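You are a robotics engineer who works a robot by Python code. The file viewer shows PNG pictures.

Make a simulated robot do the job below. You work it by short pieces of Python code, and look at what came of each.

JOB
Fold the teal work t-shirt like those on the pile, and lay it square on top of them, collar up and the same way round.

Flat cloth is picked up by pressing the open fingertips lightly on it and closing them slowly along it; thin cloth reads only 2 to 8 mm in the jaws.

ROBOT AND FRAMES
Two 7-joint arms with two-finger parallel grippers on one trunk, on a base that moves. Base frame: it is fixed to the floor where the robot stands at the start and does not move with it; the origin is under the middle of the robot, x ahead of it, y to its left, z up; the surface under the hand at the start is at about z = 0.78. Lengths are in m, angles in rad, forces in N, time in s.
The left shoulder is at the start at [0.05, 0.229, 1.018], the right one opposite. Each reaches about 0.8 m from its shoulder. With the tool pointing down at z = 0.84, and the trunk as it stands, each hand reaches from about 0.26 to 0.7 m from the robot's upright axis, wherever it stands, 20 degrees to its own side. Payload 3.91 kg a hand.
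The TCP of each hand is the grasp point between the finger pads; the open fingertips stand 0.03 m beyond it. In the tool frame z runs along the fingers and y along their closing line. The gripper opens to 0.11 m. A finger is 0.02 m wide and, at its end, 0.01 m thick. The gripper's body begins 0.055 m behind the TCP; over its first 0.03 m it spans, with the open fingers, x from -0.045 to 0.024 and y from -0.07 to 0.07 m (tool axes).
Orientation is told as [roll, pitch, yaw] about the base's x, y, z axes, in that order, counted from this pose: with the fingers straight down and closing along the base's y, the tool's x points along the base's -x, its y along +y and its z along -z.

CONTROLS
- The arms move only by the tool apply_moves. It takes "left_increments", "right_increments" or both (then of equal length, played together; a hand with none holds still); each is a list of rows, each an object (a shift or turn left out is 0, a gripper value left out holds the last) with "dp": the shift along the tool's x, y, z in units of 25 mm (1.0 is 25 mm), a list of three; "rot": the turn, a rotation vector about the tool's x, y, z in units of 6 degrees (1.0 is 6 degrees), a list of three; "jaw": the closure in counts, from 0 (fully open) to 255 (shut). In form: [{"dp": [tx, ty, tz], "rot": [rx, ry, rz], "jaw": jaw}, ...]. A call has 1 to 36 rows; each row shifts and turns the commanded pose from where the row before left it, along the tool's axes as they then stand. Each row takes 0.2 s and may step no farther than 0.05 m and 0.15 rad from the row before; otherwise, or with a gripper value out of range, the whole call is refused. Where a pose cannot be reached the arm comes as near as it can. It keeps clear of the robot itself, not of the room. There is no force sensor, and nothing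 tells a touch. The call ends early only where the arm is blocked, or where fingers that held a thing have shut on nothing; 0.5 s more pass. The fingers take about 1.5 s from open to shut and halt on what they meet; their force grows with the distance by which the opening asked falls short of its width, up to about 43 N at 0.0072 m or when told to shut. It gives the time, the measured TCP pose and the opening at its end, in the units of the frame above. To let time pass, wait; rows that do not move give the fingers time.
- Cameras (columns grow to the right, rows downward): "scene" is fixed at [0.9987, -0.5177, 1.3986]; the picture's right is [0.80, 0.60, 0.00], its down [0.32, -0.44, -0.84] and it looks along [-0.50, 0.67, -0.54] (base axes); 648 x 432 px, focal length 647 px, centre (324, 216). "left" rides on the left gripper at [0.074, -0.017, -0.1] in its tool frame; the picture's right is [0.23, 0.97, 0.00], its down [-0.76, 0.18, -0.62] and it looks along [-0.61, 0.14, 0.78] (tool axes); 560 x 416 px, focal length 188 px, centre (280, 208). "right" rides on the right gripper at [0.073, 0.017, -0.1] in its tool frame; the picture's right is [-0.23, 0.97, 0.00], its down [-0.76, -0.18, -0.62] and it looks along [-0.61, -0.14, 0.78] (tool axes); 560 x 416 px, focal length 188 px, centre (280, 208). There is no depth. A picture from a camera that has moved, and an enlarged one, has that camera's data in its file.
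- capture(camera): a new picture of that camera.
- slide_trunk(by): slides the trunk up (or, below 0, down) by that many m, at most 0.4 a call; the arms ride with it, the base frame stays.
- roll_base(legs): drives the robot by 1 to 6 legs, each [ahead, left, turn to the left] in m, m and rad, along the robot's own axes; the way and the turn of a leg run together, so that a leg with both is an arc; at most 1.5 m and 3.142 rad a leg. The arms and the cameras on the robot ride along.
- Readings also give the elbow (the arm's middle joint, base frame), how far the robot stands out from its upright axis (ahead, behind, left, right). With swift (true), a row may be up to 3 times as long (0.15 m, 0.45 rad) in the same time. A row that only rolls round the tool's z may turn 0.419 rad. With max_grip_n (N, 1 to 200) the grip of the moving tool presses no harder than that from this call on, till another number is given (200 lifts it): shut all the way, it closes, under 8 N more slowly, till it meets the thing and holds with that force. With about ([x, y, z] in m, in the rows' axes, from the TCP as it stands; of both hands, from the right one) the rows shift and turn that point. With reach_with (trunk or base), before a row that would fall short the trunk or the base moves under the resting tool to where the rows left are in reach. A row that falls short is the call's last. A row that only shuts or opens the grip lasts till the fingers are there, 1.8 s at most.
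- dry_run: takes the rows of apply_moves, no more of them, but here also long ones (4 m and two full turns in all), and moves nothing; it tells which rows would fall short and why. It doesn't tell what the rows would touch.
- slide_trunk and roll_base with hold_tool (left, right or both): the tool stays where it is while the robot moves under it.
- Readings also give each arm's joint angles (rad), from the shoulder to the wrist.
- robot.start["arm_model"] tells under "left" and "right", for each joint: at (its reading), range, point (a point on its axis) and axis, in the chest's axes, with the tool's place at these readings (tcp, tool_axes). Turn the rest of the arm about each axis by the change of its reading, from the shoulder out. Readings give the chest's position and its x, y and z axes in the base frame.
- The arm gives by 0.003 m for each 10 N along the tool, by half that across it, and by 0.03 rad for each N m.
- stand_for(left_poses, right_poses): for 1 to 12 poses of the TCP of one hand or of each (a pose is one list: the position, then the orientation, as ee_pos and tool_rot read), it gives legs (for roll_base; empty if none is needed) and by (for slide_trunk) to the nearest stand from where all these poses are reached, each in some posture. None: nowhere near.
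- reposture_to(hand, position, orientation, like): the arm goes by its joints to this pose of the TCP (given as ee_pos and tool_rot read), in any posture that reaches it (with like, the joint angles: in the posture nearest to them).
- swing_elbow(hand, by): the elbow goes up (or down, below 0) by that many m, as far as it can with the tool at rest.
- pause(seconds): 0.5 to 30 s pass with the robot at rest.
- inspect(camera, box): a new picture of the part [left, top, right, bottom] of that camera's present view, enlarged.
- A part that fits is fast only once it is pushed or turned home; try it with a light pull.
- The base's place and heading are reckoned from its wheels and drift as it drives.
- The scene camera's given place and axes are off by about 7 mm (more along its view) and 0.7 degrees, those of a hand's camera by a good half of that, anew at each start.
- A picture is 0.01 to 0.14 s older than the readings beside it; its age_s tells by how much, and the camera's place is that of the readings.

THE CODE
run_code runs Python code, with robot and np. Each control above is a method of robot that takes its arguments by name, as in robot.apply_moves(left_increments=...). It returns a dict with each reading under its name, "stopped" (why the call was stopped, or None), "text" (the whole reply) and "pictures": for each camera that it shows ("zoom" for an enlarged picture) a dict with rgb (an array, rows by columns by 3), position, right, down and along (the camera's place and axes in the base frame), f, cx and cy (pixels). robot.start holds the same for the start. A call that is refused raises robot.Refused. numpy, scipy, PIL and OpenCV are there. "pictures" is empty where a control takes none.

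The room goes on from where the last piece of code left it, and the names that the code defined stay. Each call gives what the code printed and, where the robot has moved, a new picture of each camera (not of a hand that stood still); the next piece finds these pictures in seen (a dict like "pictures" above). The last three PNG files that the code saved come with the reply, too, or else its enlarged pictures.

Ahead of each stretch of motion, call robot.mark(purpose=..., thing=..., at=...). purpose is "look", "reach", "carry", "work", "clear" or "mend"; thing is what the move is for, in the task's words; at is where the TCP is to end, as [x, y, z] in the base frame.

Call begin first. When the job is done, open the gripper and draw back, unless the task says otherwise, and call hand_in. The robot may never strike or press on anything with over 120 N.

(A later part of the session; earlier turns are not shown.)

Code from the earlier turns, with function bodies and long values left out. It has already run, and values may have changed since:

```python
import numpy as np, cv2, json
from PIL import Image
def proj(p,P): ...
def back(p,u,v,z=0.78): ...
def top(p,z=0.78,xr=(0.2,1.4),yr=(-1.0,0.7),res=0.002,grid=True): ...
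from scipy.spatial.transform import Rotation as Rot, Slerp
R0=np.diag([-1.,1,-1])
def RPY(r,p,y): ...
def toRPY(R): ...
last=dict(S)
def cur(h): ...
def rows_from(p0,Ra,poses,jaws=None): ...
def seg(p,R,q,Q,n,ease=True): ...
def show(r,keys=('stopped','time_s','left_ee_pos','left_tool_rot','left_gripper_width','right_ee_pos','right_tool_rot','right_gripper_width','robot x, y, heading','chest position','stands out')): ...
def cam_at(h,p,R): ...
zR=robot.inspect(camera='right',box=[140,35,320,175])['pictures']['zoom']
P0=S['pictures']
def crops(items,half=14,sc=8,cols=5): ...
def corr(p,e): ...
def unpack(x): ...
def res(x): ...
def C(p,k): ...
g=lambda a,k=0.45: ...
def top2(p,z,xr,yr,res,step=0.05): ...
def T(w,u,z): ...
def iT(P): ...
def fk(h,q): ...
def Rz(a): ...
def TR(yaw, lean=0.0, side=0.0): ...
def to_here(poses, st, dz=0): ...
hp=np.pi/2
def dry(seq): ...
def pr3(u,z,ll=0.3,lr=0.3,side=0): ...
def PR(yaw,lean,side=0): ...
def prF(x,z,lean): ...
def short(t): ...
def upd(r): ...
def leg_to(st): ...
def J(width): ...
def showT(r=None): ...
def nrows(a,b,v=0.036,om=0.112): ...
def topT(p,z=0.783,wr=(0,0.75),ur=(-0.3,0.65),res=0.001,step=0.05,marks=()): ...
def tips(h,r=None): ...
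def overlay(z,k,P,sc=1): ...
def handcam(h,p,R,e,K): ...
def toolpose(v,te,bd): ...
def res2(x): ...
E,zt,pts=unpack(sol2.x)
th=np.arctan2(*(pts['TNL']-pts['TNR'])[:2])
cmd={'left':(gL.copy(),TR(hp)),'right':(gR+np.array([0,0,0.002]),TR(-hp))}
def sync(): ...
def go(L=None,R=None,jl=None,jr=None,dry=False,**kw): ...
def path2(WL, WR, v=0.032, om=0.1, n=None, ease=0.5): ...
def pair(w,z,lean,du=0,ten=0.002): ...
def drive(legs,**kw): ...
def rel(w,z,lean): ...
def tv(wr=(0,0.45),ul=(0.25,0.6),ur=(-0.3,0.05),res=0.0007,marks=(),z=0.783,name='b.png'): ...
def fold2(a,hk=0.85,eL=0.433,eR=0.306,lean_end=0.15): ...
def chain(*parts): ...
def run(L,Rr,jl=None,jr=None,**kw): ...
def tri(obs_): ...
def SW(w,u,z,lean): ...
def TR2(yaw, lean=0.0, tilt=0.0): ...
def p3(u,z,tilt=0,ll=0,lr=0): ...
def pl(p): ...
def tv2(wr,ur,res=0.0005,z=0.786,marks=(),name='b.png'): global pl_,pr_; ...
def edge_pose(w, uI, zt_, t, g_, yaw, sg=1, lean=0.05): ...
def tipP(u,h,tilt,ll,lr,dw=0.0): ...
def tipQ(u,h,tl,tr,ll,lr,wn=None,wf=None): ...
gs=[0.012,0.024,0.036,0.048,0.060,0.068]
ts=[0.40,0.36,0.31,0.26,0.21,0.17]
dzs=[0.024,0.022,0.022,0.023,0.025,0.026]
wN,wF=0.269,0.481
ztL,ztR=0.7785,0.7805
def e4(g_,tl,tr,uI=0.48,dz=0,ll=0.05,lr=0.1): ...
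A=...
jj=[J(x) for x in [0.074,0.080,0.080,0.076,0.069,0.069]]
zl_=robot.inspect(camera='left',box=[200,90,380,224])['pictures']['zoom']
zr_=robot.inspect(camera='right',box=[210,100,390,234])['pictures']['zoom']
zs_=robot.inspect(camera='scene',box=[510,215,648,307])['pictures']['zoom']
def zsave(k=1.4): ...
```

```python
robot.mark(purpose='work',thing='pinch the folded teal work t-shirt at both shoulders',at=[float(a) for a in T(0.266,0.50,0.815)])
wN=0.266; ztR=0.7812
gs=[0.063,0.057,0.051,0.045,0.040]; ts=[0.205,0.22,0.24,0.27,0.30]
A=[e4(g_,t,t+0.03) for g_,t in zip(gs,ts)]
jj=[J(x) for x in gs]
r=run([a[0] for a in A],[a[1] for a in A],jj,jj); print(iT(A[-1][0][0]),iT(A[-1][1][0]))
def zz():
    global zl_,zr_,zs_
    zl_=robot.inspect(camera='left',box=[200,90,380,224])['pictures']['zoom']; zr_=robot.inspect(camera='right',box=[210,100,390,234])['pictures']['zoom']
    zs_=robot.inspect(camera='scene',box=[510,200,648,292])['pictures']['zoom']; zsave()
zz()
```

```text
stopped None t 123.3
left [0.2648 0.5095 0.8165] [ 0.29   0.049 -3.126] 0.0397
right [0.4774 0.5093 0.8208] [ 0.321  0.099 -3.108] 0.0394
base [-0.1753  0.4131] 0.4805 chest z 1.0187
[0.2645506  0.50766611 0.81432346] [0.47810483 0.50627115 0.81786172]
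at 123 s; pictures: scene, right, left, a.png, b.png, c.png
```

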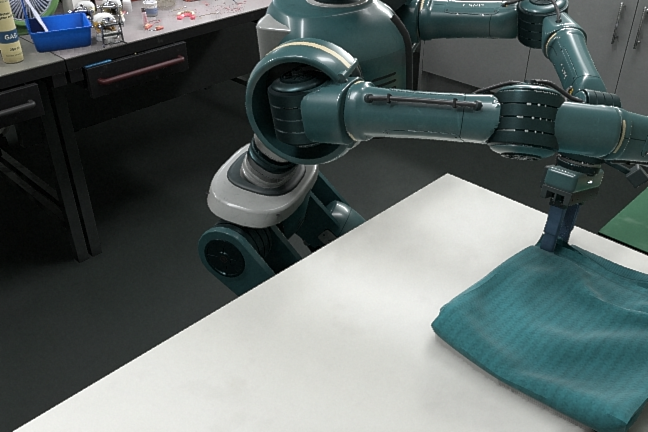

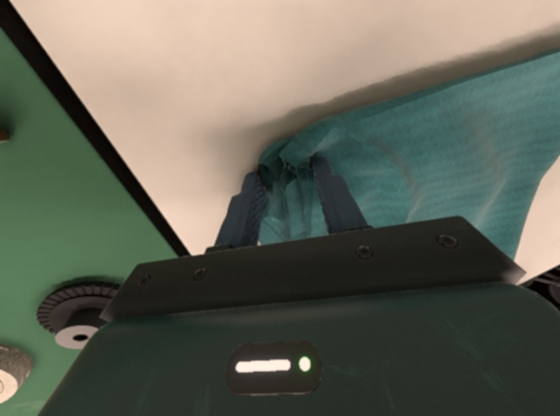

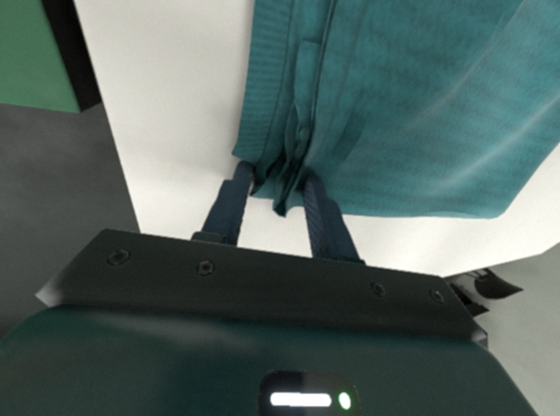

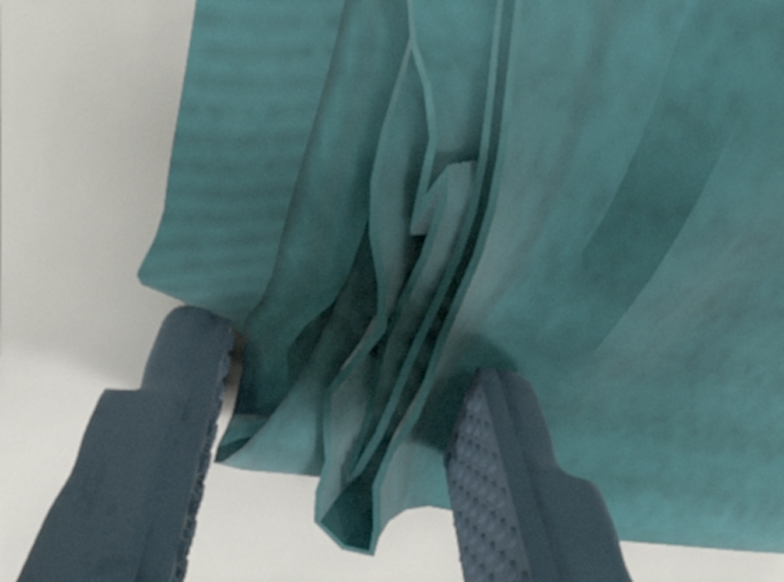

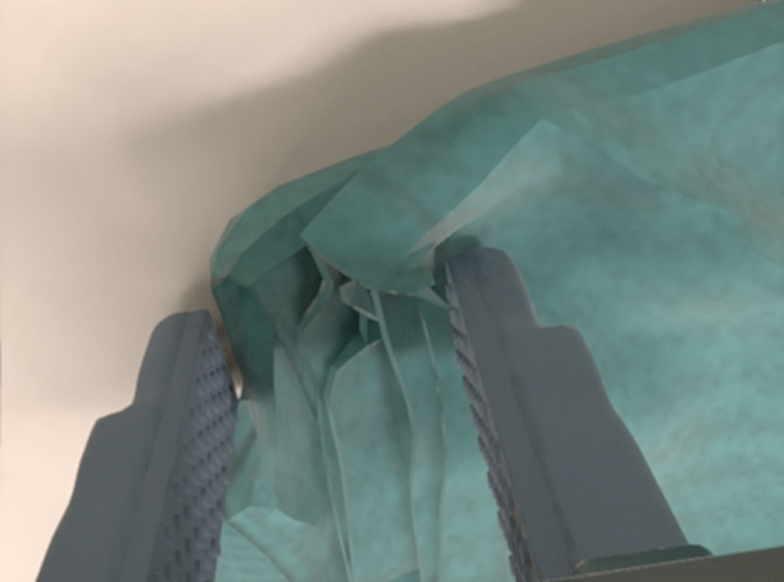

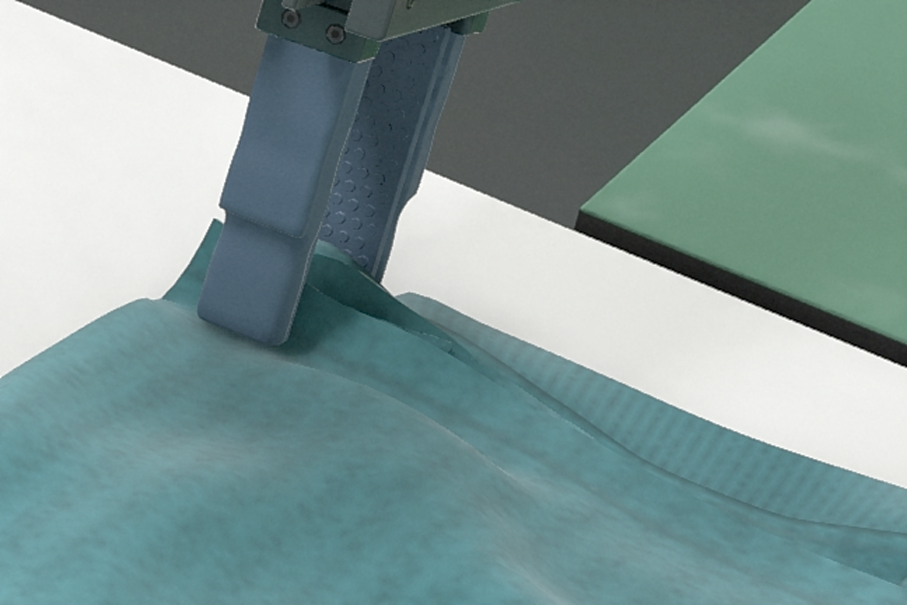

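```python
gs=[0.034,0.028,0.022,0.016,0.012,0.012]; ts=[0.33,0.38,0.43,0.48,0.5,0.5]
A=[e4(g_,t,t+0.02) for g_,t in zip(gs,ts)]
jj=[J(x) for x in [0.034,0.028,0.022]]+[255,255,255]
r=run([a[0] for a in A],[a[1] for a in A],jj,jj)
zz()
```

```text
stopped None t 125.1
left [0.265  0.4985 0.815 ] [ 0.512  0.054 -3.119] 0.0086
right [0.4777 0.4979 0.8178] [ 0.529  0.089 -3.094] 0.009
base [-0.1753  0.413 ] 0.4805 chest z 1.0187
at 125 s; pictures: scene, right, left, a.png, b.png, c.png
```

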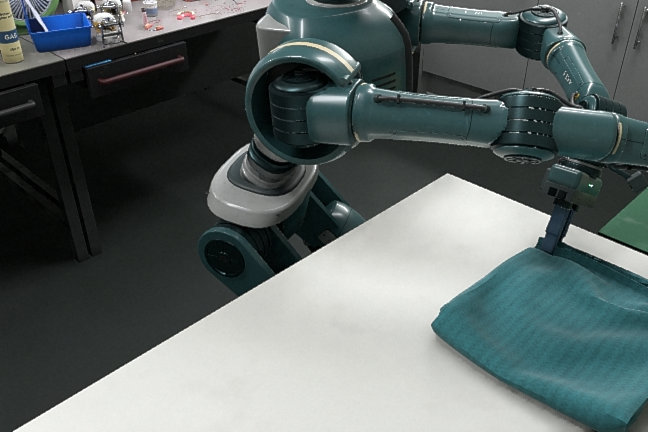

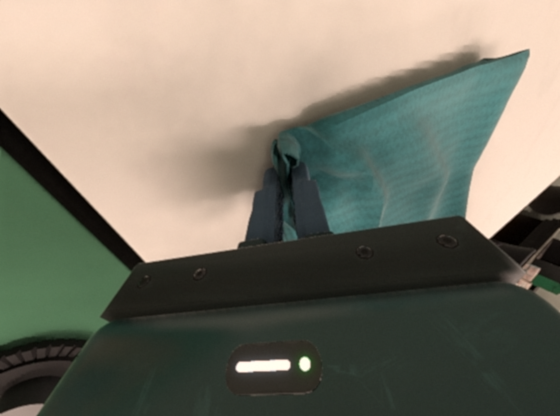

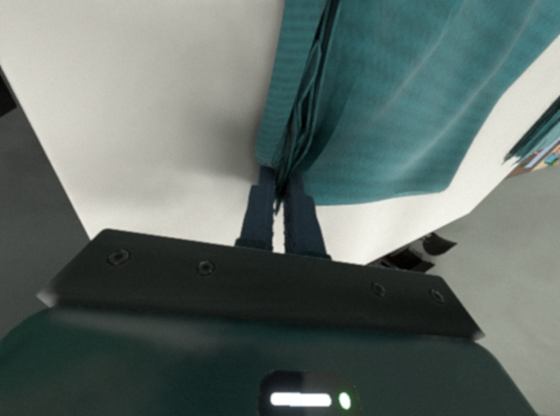

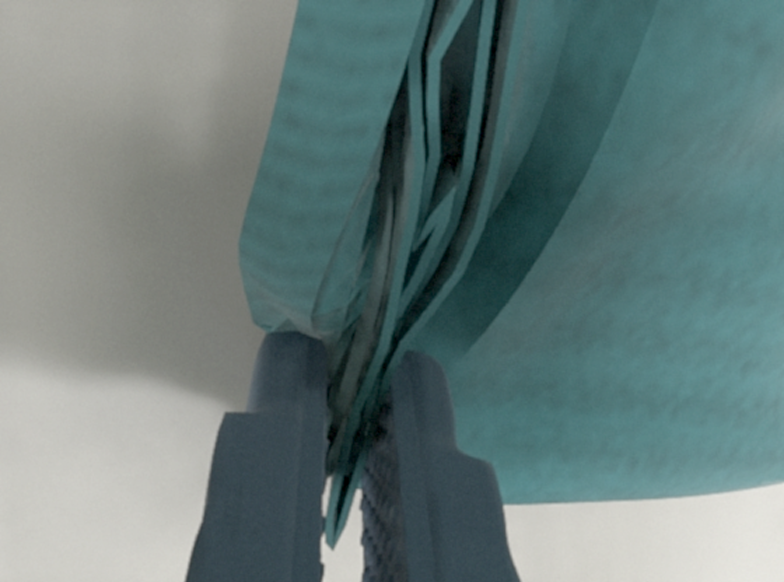

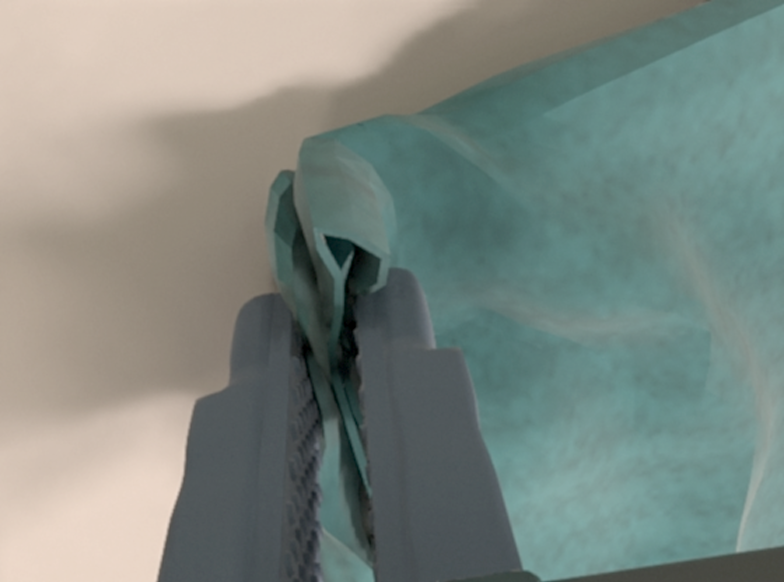

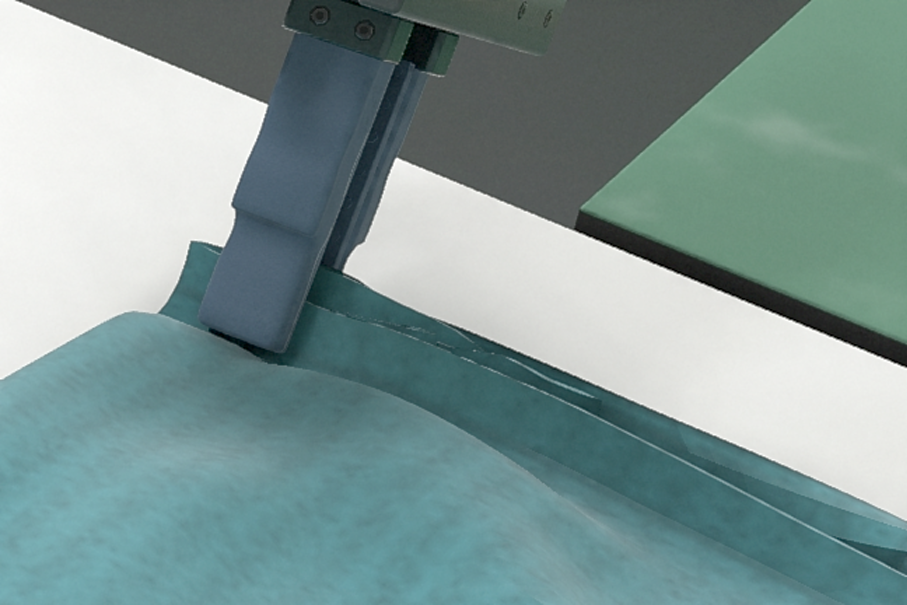

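```python
def PP(w,u,z,psi,lam,ll=0.0,lr=0.0,a=0.1078):
    out=[]
    for sg,yaw,le,dz in((1,np.pi,ll,0),(-1,-np.pi,lr,0.0025)):
        R=Rz(-th)@Rz(psi-hp)@Rot.from_rotvec([lam,0,0]).as_matrix()@Rot.from_rotvec([0,-le,0]).as_matrix()@Rz(yaw)@R0
        out.append((T(w-sg*a*np.sin(psi),u+sg*a*np.cos(psi),z+dz)-0.029*R[:,2],R))
    return out
print([iT(cmd[h][0]+0.029*cmd[h][1][:,2]).round(4) for h in cmd])
robot.mark(purpose='carry',thing='folded teal work t-shirt, to the pile',at=[0.69,-0.41,0.86])
A=[PP(0.3735,0.483,0.815,hp,-0.47,0.06,0.11),PP(0.3735,0.46,0.90,hp,-0.35,0.1,0.18)]
L,Rr=path2([a[0] for a in A],[a[1] for a in A],v=0.018)
r=run(L,Rr)
now=tuple(iT(list(last['robot x, y, heading'][:2])+[0])[:2])+(last['robot x, y, heading'][2]+th,)
fw=np.array([np.cos(now[2]),np.sin(now[2])]); cc=np.array(now[:2])+0.56*fw; print(cc)
up=[PP(0.37,0.47,1.02,hp-0.1,-0.15,0.15,0.25),PP(0.36,0.50,1.11,hp-0.3,0.15,0.15,0.2),PP(0.34,0.58,1.16,hp-0.7,0.5,0.05,0.1),PP(*cc,1.17,now[2],0.8,0,0)]
print(short(dry([(now,p) for p in up])))
```

```text
[array([0.266 , 0.4853, 0.7847]), array([0.481 , 0.4832, 0.7881])]
stopped None t 127.4
left [0.2635 0.4687 0.9271] [ 0.353  0.096 -3.11 ] 0.008
right [0.4762 0.4694 0.9292] [ 0.354  0.164 -3.084] 0.008
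base [-0.1753  0.413 ] 0.4805 chest z 1.0183
[0.32134725 0.67186936]
OK
at 128 s; pictures: scene, right, left
```

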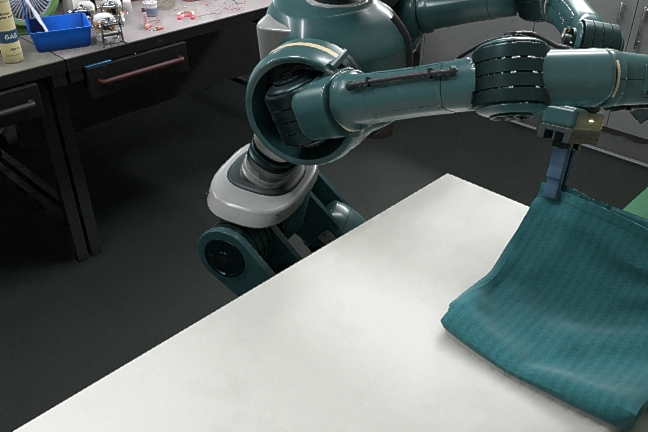

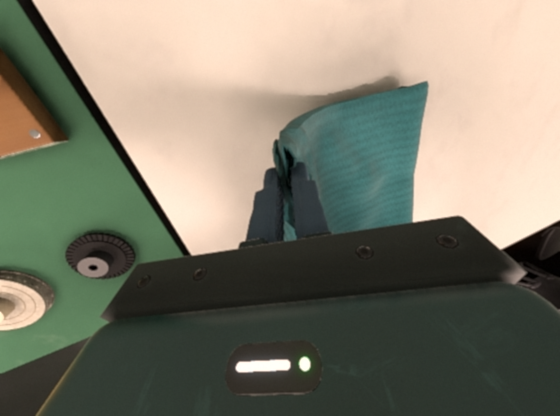

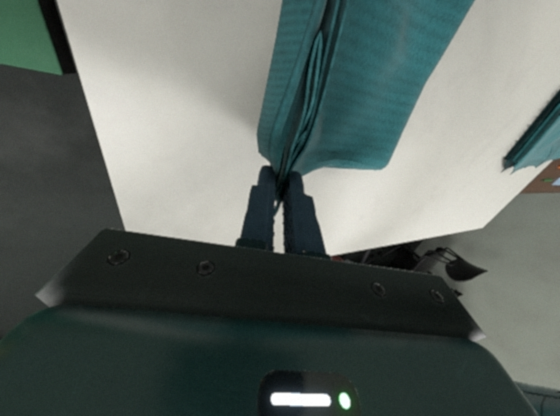

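```python
sF=(-0.18,-0.39,0.145); psiF=th+0.022
def PF(x,z,lam,dy=0.0,a=0.1078,sp=0.0):
    q=iT([x,-0.516+0.022*(x-0.70)+dy,0]); return PP(q[0],q[1],z,psiF,lam,sp,-sp,a)
for hang in [PP(0.36,0.50,1.16,hp-0.55,0.45,0.1,0.15),PP(0.36,0.47,1.16,hp-0.5,0.4,0.15,0.25),PP(0.34,0.53,1.16,hp-0.7,0.6,0.05,0.1)]:
    seq=[(now,PP(0.37,0.46,1.03,hp-0.12,-0.1,0.15,0.25)),(now,hang),(sF,PF(0.88,1.17,0.95)),(sF,PF(1.01,1.15,1.25)),(sF,PF(1.01,1.11,1.25)),(sF,PF(0.87,0.98,1.05)),(sF,PF(0.73,0.84,0.9)),(sF,PF(0.62,0.85,0.9))]
    print(short(dry(seq)))
```

```text
right row 8  joint 4, 7 at its end (1 is at the shoulder); short by 0.048
right row 8  joint 4, 7 at its end (1 is at the shoulder); short by 0.048
right row 8  joint 4, 7 at its end (1 is at the shoulder); short by 0.048
at 131 s; pictures: scene
```

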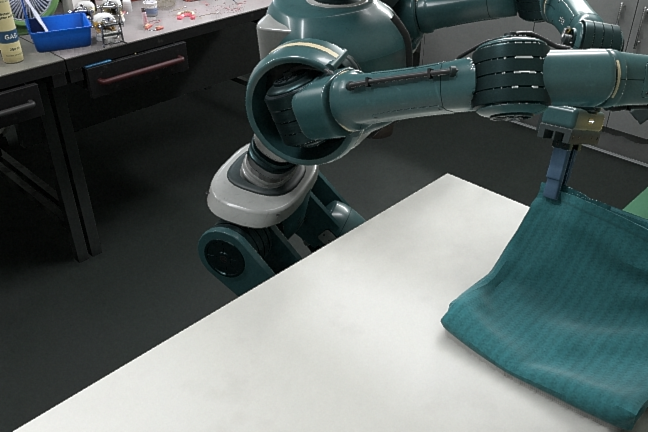

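```python
A=[PP(0.37,0.455,1.03,hp-0.1,-0.12,0.15,0.25),PP(0.36,0.47,1.165,hp-0.5,0.35,0.15,0.25)]
L,Rr=path2([a[0] for a in A],[a[1] for a in A],v=0.02,om=0.07)
r=run(L,Rr)
```

```text
stopped None t 135.2
left [0.257  0.5141 1.1913] [-0.356  0.142  2.588] 0.0077
right [0.4433 0.4131 1.1932] [-0.365  0.235  2.554] 0.008
base [-0.1753  0.413 ] 0.4805 chest z 1.0193
at 135 s; pictures: scene, right, left
```

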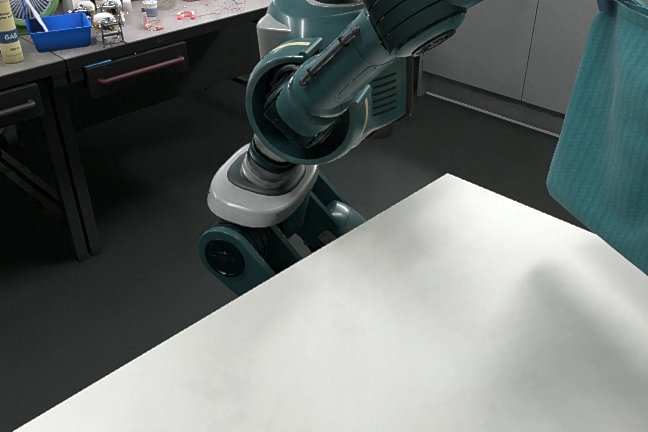

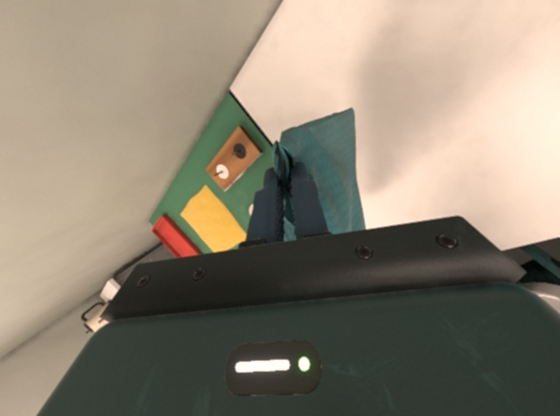

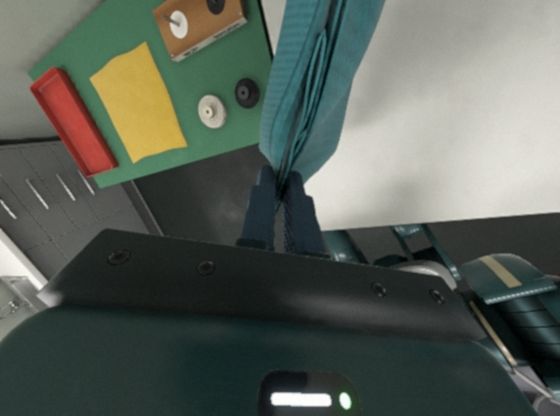

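```python
def legs_via(sts):
    keep=list(last['robot x, y, heading']); out=[]
    for st in sts:
        out.append(leg_to(st)); o=T(st[0],st[1],0); last['robot x, y, heading']=[o[0],o[1],st[2]-th]
    last['robot x, y, heading']=keep; return out
lg=legs_via([(-0.205,0.01,0.31),(-0.185,-0.385,0.145)]); print(lg)
r=drive(lg); showT()
```

```text
[[-0.1828560141760708, -0.36095972791926506, -0.1704540573785424], [-0.06968370046422616, -0.38977500525780473, -0.165]]
stopped None t 143.0
left [ 0.2471 -0.4293  1.1912] [-0.358  0.143  2.248] 0.0077
right [ 0.3889 -0.5871  1.1936] [-0.363  0.238  2.21 ] 0.0077
base [-0.1939 -0.3792] 0.1365 chest z 1.0191
at 143 s; pictures: scene, right, left
```

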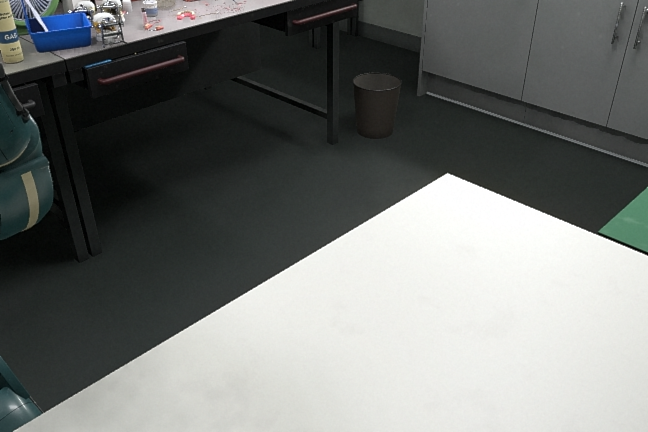

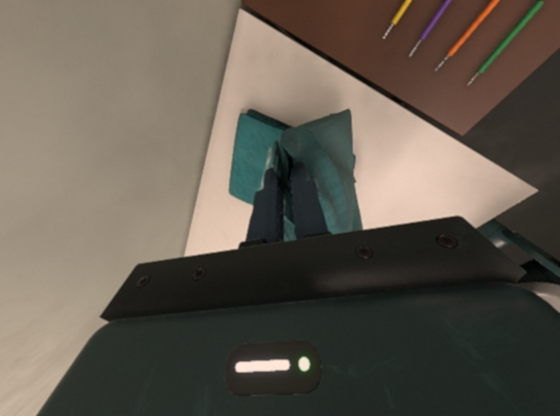

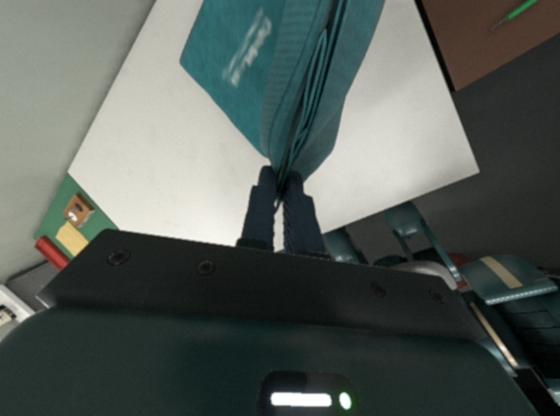

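```python
P5={k:dict(v) for k,v in seen.items()}; R5=dict(last)
cl,cr=C(P5['left'],'left'),C(P5['right'],'right')
for nm,c_,uv,z in [('TNR',cr,(538.5,189.5),0.779),('TNR',cl,(479.5,173.5),0.779),('TFR',cr,(240,8),0.779),('TFL',cl,(68,172.5),0.779),('pF1',cl,(180.5,61.5),0.806),('pF1',cr,(229.5,192.5),0.806),('pF2',cr,(240.5,113),0.806)]:
    q=back(c_,*uv,z); print(nm,q.round(3),'was',pts[nm].round(3))
X,e=tri([(cl,(180.5,61.5)),(cr,(229.5,192.5))]); print(X,e)
X,e=tri([(cl,(479.5,173.5)),(cr,(538.5,189.5))]); print(X,e)
zl_=robot.inspect(camera='left',box=[160,0,400,178])['pictures']['zoom']; zr_=robot.inspect(camera='right',box=[210,90,390,224])['pictures']['zoom']
for n_,z in (('a',zl_),('b',zr_)): Image.fromarray(cv2.resize(g(z['rgb'],0.7),None,fx=1.6,fy=1.6,interpolation=cv2.INTER_CUBIC)).save(n_+'.png')
a=top2(C(zR,'right'),0.806,(0.6,1.1),(-0.72,-0.3),0.001); b=top2(cl,0.806,(0.6,1.1),(-0.72,-0.3),0.001); c=top2(cr,0.806,(0.6,1.1),(-0.72,-0.3),0.001)
Image.fromarray(np.hstack([a,b,c])).save('c.png')
```

```text
TNR [ 0.378 -0.74   0.779] was [ 0.361 -0.736  0.779]
TNR [ 0.377 -0.727  0.779] was [ 0.361 -0.736  0.779]
TFR [ 1.113 -0.845  0.779] was [ 1.09  -0.842  0.779]
TFL [1.295 0.444 0.779] was [1.28  0.412 0.779]
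pF1 [ 1.037 -0.363  0.806] was [ 1.022 -0.377  0.806]
pF1 [ 1.035 -0.374  0.806] was [ 1.022 -0.377  0.806]
pF2 [ 1.047 -0.639  0.806] was [ 1.02  -0.642  0.814]
[ 1.05006706 -0.35547086  0.78558803] 0.0026244397069019685
[ 0.3567229  -0.73779814  0.74506123] 0.0018195091049096233
at 144 s; pictures: a.png, b.png, c.png
```

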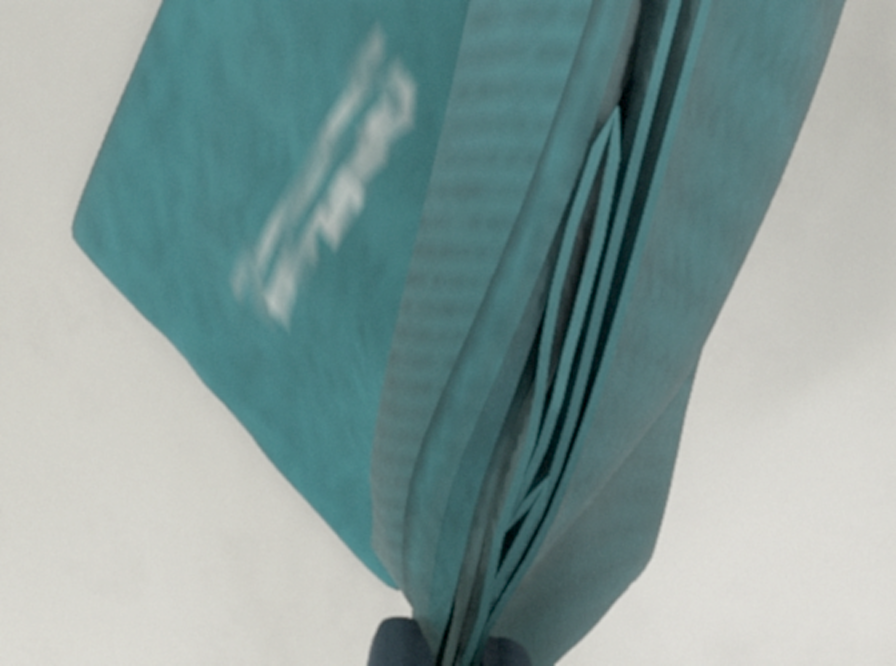

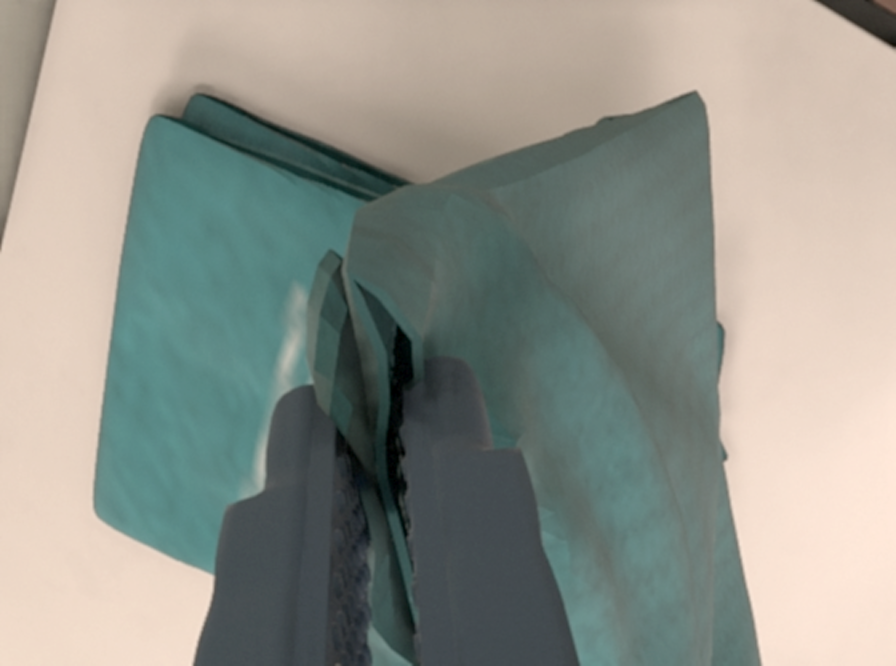

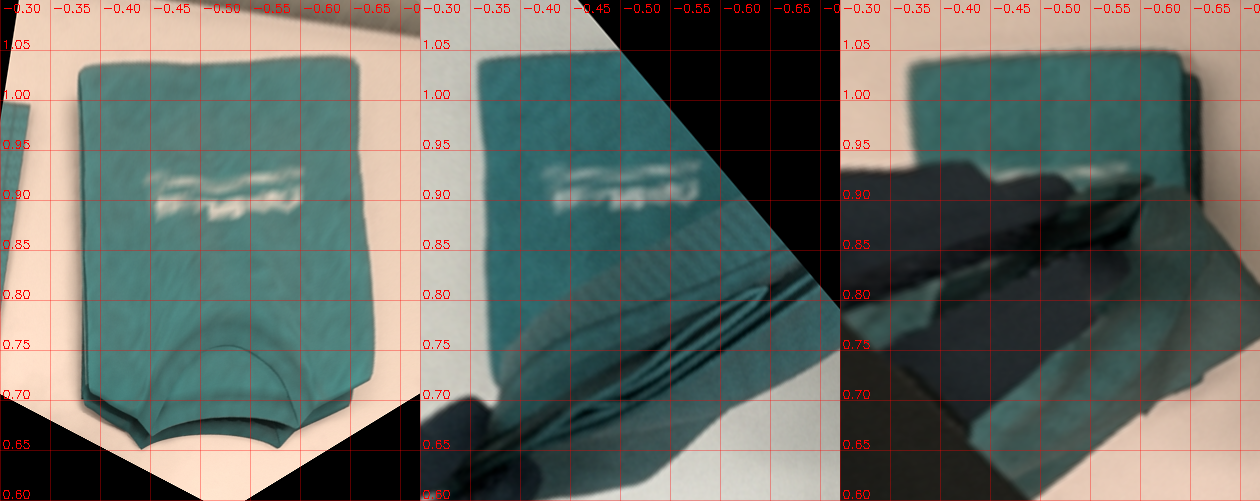

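```python
# earlier state (135 s): left pose and scene pixel of the near bottom corner
pE=T(0.257,0.5141,1.1913)+np.array([0.0,-0.015,0]); RE=Rz(-th)@RPY(-0.356,0.142,2.588)
cE=handcam('left',pE,RE,E['left'],dict(f=187.6,cx=280,cy=208))
X,e=tri([(cE,(335,152)),(C(P0['scene'],'scene'),(548.5,190))]); print('corner',iT(X).round(3),e,'tip',iT(pE+0.029*RE[:,2]).round(3))
for h,z,uv in(('left',zl_,(652/1.6,562/1.6)),('right',zr_,(697/1.6,92/1.6))):
    p,R=cur(h); tip=p+0.029*R[:,2]; q=back(C(z,h),*uv,tip[2]-0.295); fr=R[:,1].copy(); fr[2]=0; fr/=np.linalg.norm(fr); fr*=np.sign(fr[0]); lf=np.array([-fr[1],fr[0],0])
    print(h,'ahead',(q-tip)@fr,'left',(q-tip)@lf)
psiF=th+0.037
def PF(x,z,lam,dy=0.0,a=0.1078,sp=0.0):
    q=iT([x,-0.505+0.037*(x-1.037)+dy,0]); return PP(q[0],q[1],z,psiF,lam,sp,-sp,a)
for xf,lam in [(1.02,1.2),(1.035,1.3),(1.045,1.4)]:
    A=[PF(0.88,1.175,0.9),PF(xf,1.16,lam),PF(xf,1.11,lam),PF(0.89,0.99,1.05),PF(0.745,0.845,0.9),PF(0.68,0.86,0.8),PF(0.64,0.95,0.6)]
    print(xf,short(go([a[0] for a in A],[a[1] for a in A],dry=True)['text']))
```

```text
corner [0.245 0.484 0.887] 0.0051463961445499555 tip [0.268 0.506 1.164]
left ahead -0.031342126885516707 left 0.0119818668745438
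right ahead -0.021309042402384855 left -0.03885255013705703
1.02 left row 2, 3  the arm is stretched; short by 0.038
1.035 left row 2, 3  the arm is stretched; short by 0.038
1.045 left row 2, 3  the arm is stretched; short by 0.033
at 144 s; pictures: scene
```

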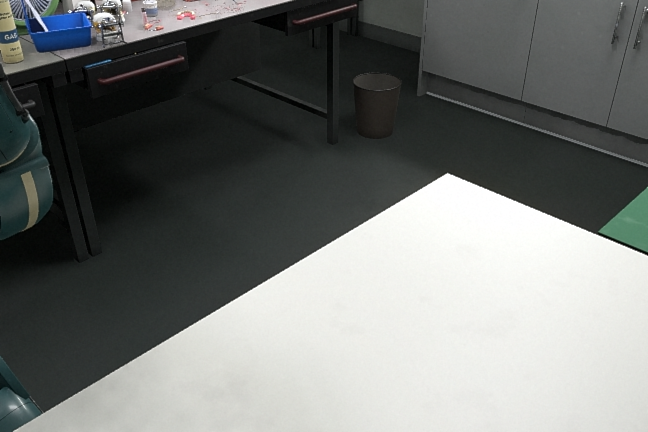

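```python
st=(-0.153,-0.385,0.07)
A=[PF(0.88,1.175,0.9),PF(1.025,1.135,1.25),PF(1.025,1.10,1.25),PF(0.89,0.99,1.05),PF(0.745,0.845,0.9),PF(0.68,0.86,0.8),PF(0.64,0.95,0.6)]
t=short(dry([(st,a) for a in A])); print(t)
if t=='OK':
    r=drive([leg_to(st)]); showT()
    A=[PF(0.89,1.165,0.85),PF(1.025,1.135,1.25)]
    L,Rr=path2([a[0] for a in A],[a[1] for a in A],v=0.02,om=0.07,ease=0.8); print(len(L))
    r=run(L,Rr)
```

```text
OK
stopped None t 145.1
left [ 0.2822 -0.4647  1.1912] [-0.358  0.143  2.18 ] 0.0077
right [ 0.4128 -0.632   1.1939] [-0.363  0.237  2.14 ] 0.0077
base [-0.1558 -0.3817] 0.0705 chest z 1.0191
21
stopped None t 150.6
left [ 0.5772 -0.2496  1.1441] [-1.246 -0.003  1.747] 0.0074
right [ 0.6157 -0.4627  1.1461] [-1.249 -0.002  1.752] 0.0077
base [-0.1556 -0.3817] 0.0705 chest z 1.0191
at 151 s; pictures: scene, right, left
```

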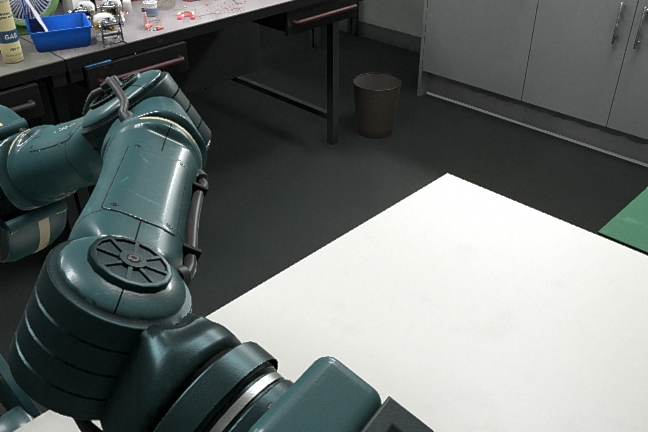

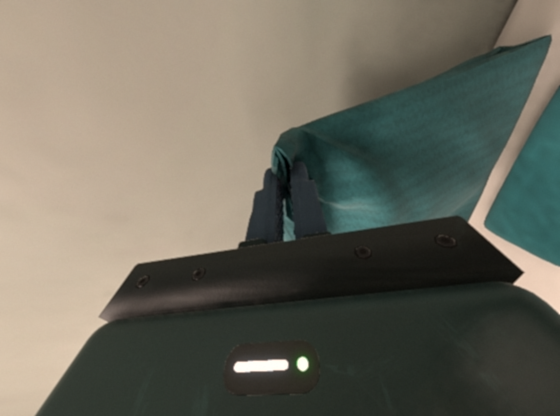

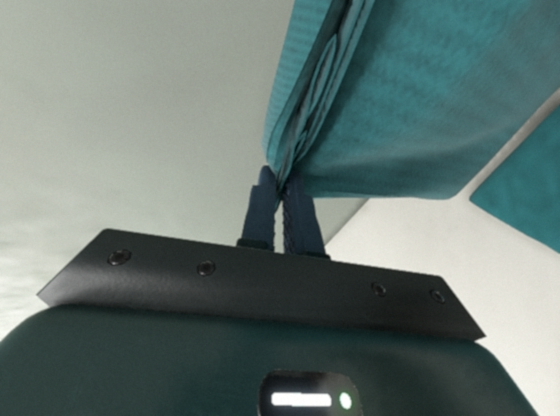

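```python
showT()
pl_=robot.capture(camera='left')['pictures']['left']; pr_=robot.capture(camera='right')['pictures']['right']
cl,cr=C(pl_,'left'),C(pr_,'right'); print(cl['position'],cr['position'])
for h in cmd: p,R=cur(h); print(h,'tip',(p+0.029*R[:,2]).round(3))
print('pile FL',back(cl,469,198,0.815).round(3),back(cr,484,225,0.815).round(3), 'edge',back(cl,559,104,0.815).round(3),back(cr,559,86,0.815).round(3),'side',back(cl,559,256,0.815).round(3),back(cr,559,262,0.815).round(3))
for z in [0.83,0.845,0.86]: print(z,'bundle L',back(cl,456,197,z).round(3),'R',back(cr,551,36,z).round(3),'mid',back(cr,490,195,z).round(3))
zl_=robot.inspect(camera='left',box=[400,90,560,270])['pictures']['zoom']; zr_=robot.inspect(camera='right',box=[400,10,560,280])['pictures']['zoom']
```

```text
stopped None t 150.6
left [ 0.5772 -0.2496  1.1441] [-1.246 -0.003  1.747] 0.0074
right [ 0.6157 -0.4627  1.1461] [-1.249 -0.002  1.752] 0.0077
base [-0.1556 -0.3817] 0.0705 chest z 1.0191
[ 0.9128024  -0.47045805  1.18996008] [ 0.90597669 -0.68680471  1.16617469]
left tip [ 1.022 -0.397  1.135]
right tip [ 1.029 -0.613  1.137]
pile FL [ 1.028 -0.371  0.815] [ 1.033 -0.384  0.815] edge [ 1.039 -0.499  0.815] [ 1.045 -0.591  0.815] side [ 0.924 -0.371  0.815] [ 0.946 -0.389  0.815]
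0.83 bundle L [ 1.036 -0.366  0.83 ] R [ 1.065 -0.638  0.83 ] mid [ 1.041 -0.451  0.83 ]
0.845 bundle L [ 1.031 -0.37   0.845] R [ 1.058 -0.64   0.845] mid [ 1.035 -0.461  0.845]
0.86 bundle L [ 1.026 -0.375  0.86 ] R [ 1.051 -0.642  0.86 ] mid [ 1.029 -0.472  0.86 ]
at 152 s; pictures: 309_zoom.png, 310_zoom.png
```

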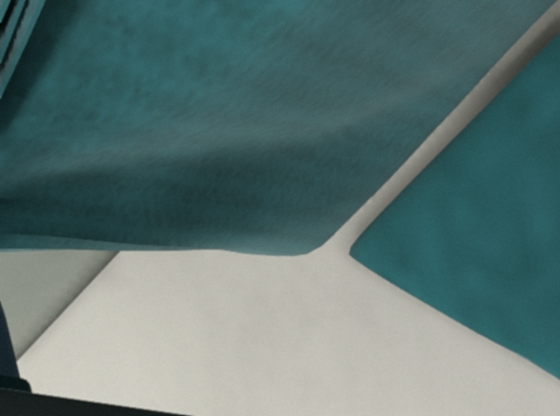

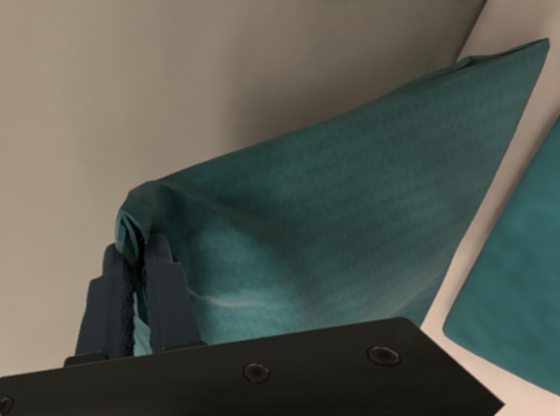

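```python
A=[PF(1.018,1.10,1.25),PF(0.965,1.048,1.2),PF(0.89,0.975,1.12),PF(0.815,0.895,1.05),PF(0.772,0.853,1.0)]
L,Rr=path2([a[0] for a in A],[a[1] for a in A],v=0.017,om=0.07,ease=0.5); print(len(L))
r=run(L,Rr)
def tvP(z=0.83,name='b.png',xr=(0.6,1.12),yr=(-0.72,-0.28),res=0.0008):
    global pl_,pr_,cl,cr
    pl_=robot.capture(camera='left')['pictures']['left']; pr_=robot.capture(camera='right')['pictures']['right']; cl,cr=C(pl_,'left'),C(pr_,'right')
    Image.fromarray(np.hstack([top2(cl,z,xr,yr,res),top2(cr,z,xr,yr,res)])).save(name)
tvP()
```

```text
24
stopped None t 157.5
left [ 0.3304 -0.295   0.869 ] [-1.002e+00 -1.000e-03  1.749e+00] 0.0074
right [ 0.3706 -0.5087  0.8714] [-1.002e+00 -1.000e-03  1.752e+00] 0.0077
base [-0.1556 -0.3817] 0.0705 chest z 1.0193
at 158 s; pictures: scene, right, left, b.png
```

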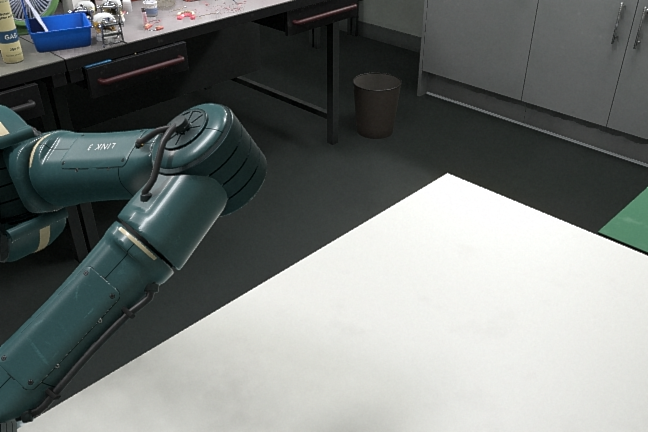

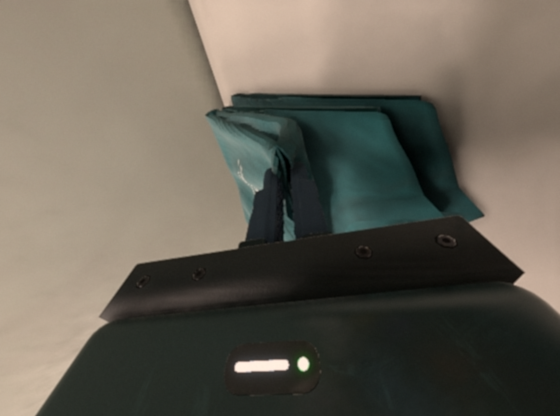

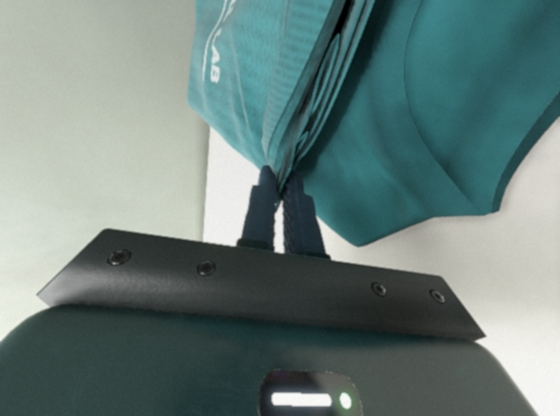

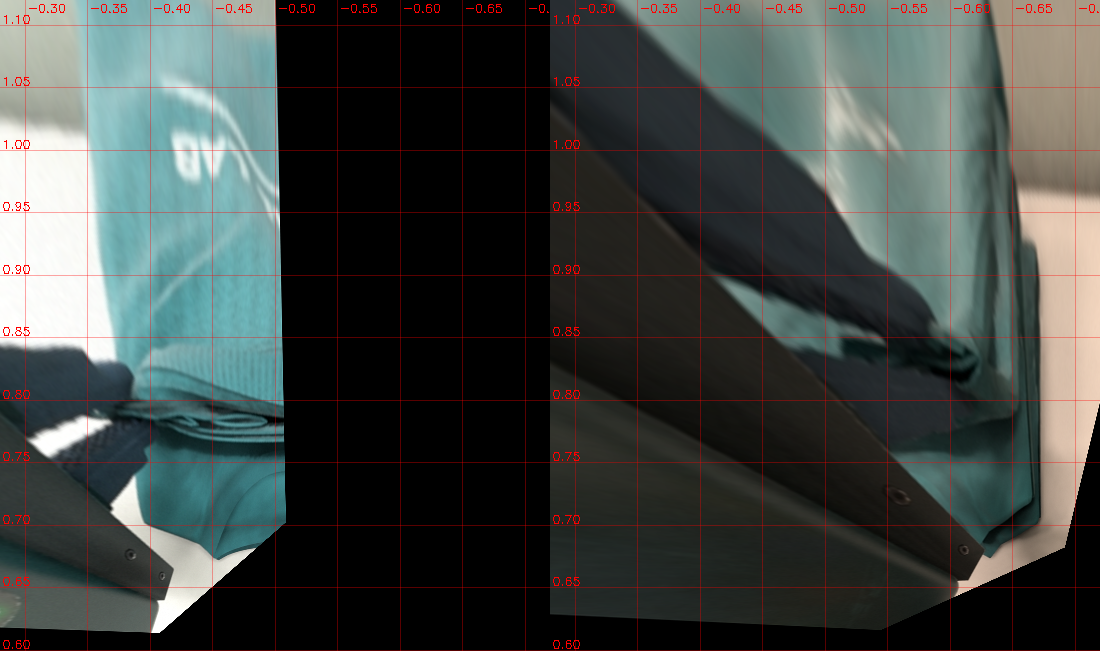

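```python
print(cl['position'].round(3),cr['position'].round(3))
for h in cmd: p,R=cur(h); print(h,'tip',(p+0.029*R[:,2]).round(3))
for z in [0.80,0.806,0.812,0.818]:
    print(z,'neckL',back(cl,499,211,z).round(3),'shL',back(cl,359,246,z).round(3),'shR',back(cr,386,114,z).round(3),'neckR',back(cr,441,215,z).round(3),'farR',back(cr,223,108,z).round(3))
for z in [0.825,0.835,0.845]: print(z,'mine farR',back(cr,206,113,z).round(3),'farL',back(cl,188,100,z).round(3))
zl_=robot.inspect(camera='left',box=[150,0,390,178])['pictures']['zoom']; zr_=robot.inspect(camera='right',box=[190,80,350,199])['pictures']['zoom']
for n_,z in (('a',zl_),('b',zr_)): Image.fromarray(cv2.resize(g(z['rgb'],0.65),None,fx=1.6,fy=1.6,interpolation=cv2.INTER_CUBIC)).save(n_+'.png')
```

```text
[ 0.676 -0.479  0.934] [ 0.664 -0.696  0.915]
left tip [ 0.768 -0.406  0.853]
right tip [ 0.777 -0.623  0.856]
0.8 neckL [ 0.671 -0.448  0.8  ] shL [ 0.709 -0.373  0.8  ] shR [ 0.739 -0.654  0.8  ] neckR [ 0.694 -0.599  0.8  ] farR [ 1.089 -0.636  0.8  ]
0.806 neckL [ 0.671 -0.449  0.806] shL [ 0.707 -0.378  0.806] shR [ 0.735 -0.656  0.806] neckR [ 0.692 -0.604  0.806] farR [ 1.067 -0.639  0.806]
0.812 neckL [ 0.671 -0.45   0.812] shL [ 0.706 -0.383  0.812] shR [ 0.731 -0.658  0.812] neckR [ 0.691 -0.609  0.812] farR [ 1.045 -0.642  0.812]
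0.818 neckL [ 0.672 -0.452  0.818] shL [ 0.704 -0.387  0.818] shR [ 0.727 -0.66   0.818] neckR [ 0.689 -0.614  0.818] farR [ 1.023 -0.645  0.818]
0.825 mine farR [ 1.147 -0.629  0.825] farL [ 1.197 -0.337  0.825]
0.835 mine farR [ 1.093 -0.637  0.835] farL [ 1.149 -0.35   0.835]
0.845 mine farR [ 1.04  -0.644  0.845] farL [ 1.101 -0.363  0.845]
at 161 s; pictures: a.png, b.png
```

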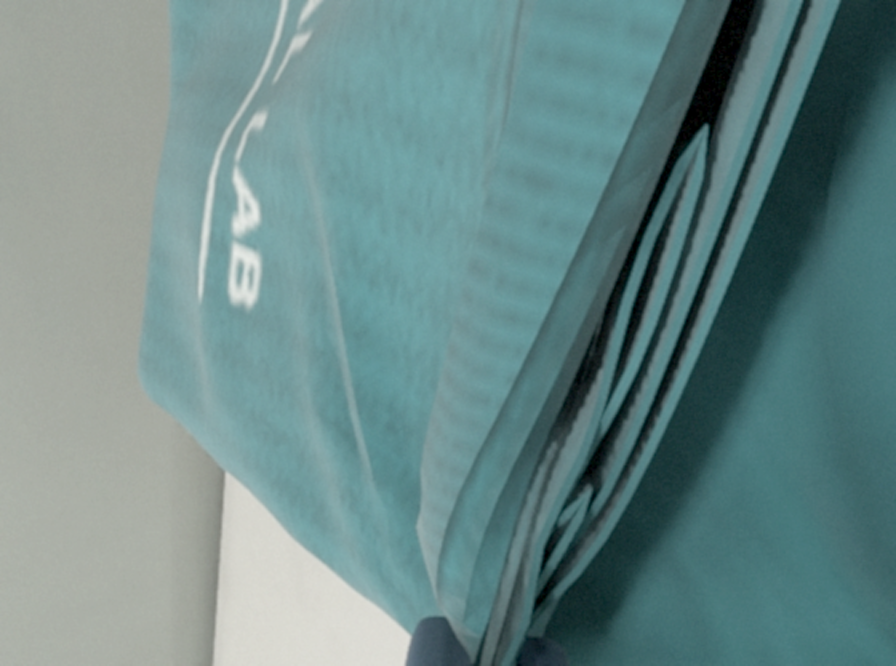

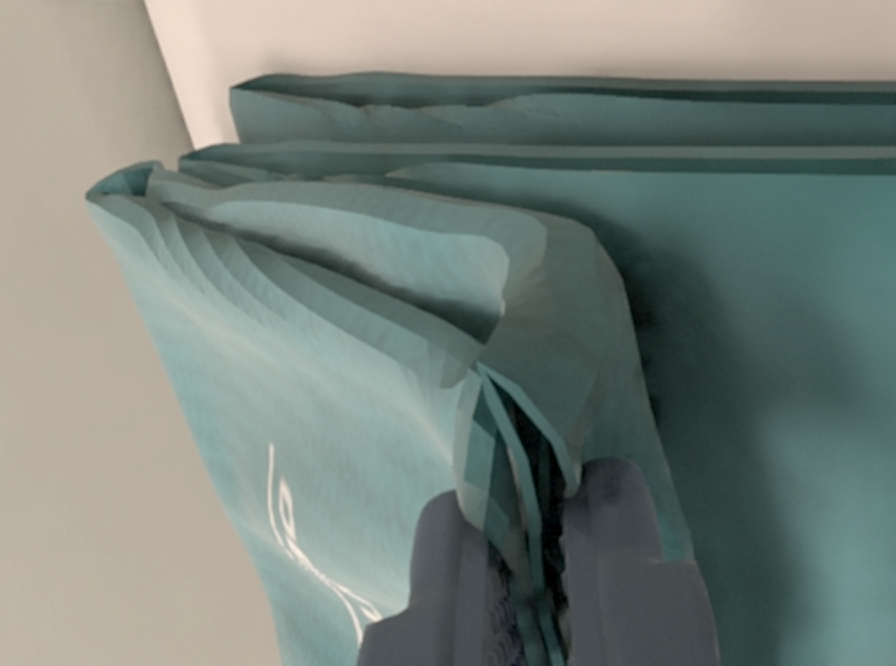

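```python
def tipPose(h,tip,lam,gap=0.0076):
    # tip: middle of the closed tips; the lower finger stays while the gap grows
    R=PF(0.75,0.84,lam)[0 if h=='left' else 1][1]; up=R[:,1]*np.sign(R[2,1])
    return (np.array(tip)-0.029*R[:,2]+up*(gap-0.0076)/2,R)
tL,tR=np.array([0.744,-0.412,0.833]),np.array([0.760,-0.628,0.8355])
L,Rr=path2([tipPose('left',tL+[0.008,0.002,0.004],1.03),tipPose('left',tL,1.05)],[tipPose('right',tR+[0.005,0.002,0.004],1.03),tipPose('right',tR,1.05)],v=0.008,om=0.03)
r=run(L,Rr)
if r:
    robot.mark(purpose='clear',thing='folded teal work t-shirt on the pile',at=[0.62,-0.41,0.95])
    gs=[0.016,0.028,0.040,0.052,0.06]
    r=run([tipPose('left',tL,1.05,g_) for g_ in gs],[tipPose('right',tR,1.05,g_) for g_ in gs],[J(x) for x in gs],[J(x) for x in gs])
zl_=robot.inspect(camera='left',box=[160,0,440,260])['pictures']['zoom']; zr_=robot.inspect(camera='right',box=[190,80,390,229])['pictures']['zoom']
for n_,z in (('a',zl_),('b',zr_)): Image.fromarray(cv2.resize(g(z['rgb'],0.65),None,fx=1.6,fy=1.6,interpolation=cv2.INTER_CUBIC)).save(n_+'.png')
```

```text
stopped None t 162.7
left [ 0.3074 -0.3037  0.8483] [-1.047  0.     1.749] 0.0074
right [ 0.3542 -0.5162  0.8505] [-1.051 -0.004  1.758] 0.0077
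base [-0.1556 -0.3817] 0.0705 chest z 1.019
stopped None t 164.2
left [ 0.3196 -0.3011  0.8709] [-1.047 -0.002  1.749] 0.0602
right [ 0.3669 -0.5144  0.873 ] [-1.049  0.     1.752] 0.0598
base [-0.1556 -0.3817] 0.0705 chest z 1.0182
at 165 s; pictures: scene, right, left, a.png, b.png
```

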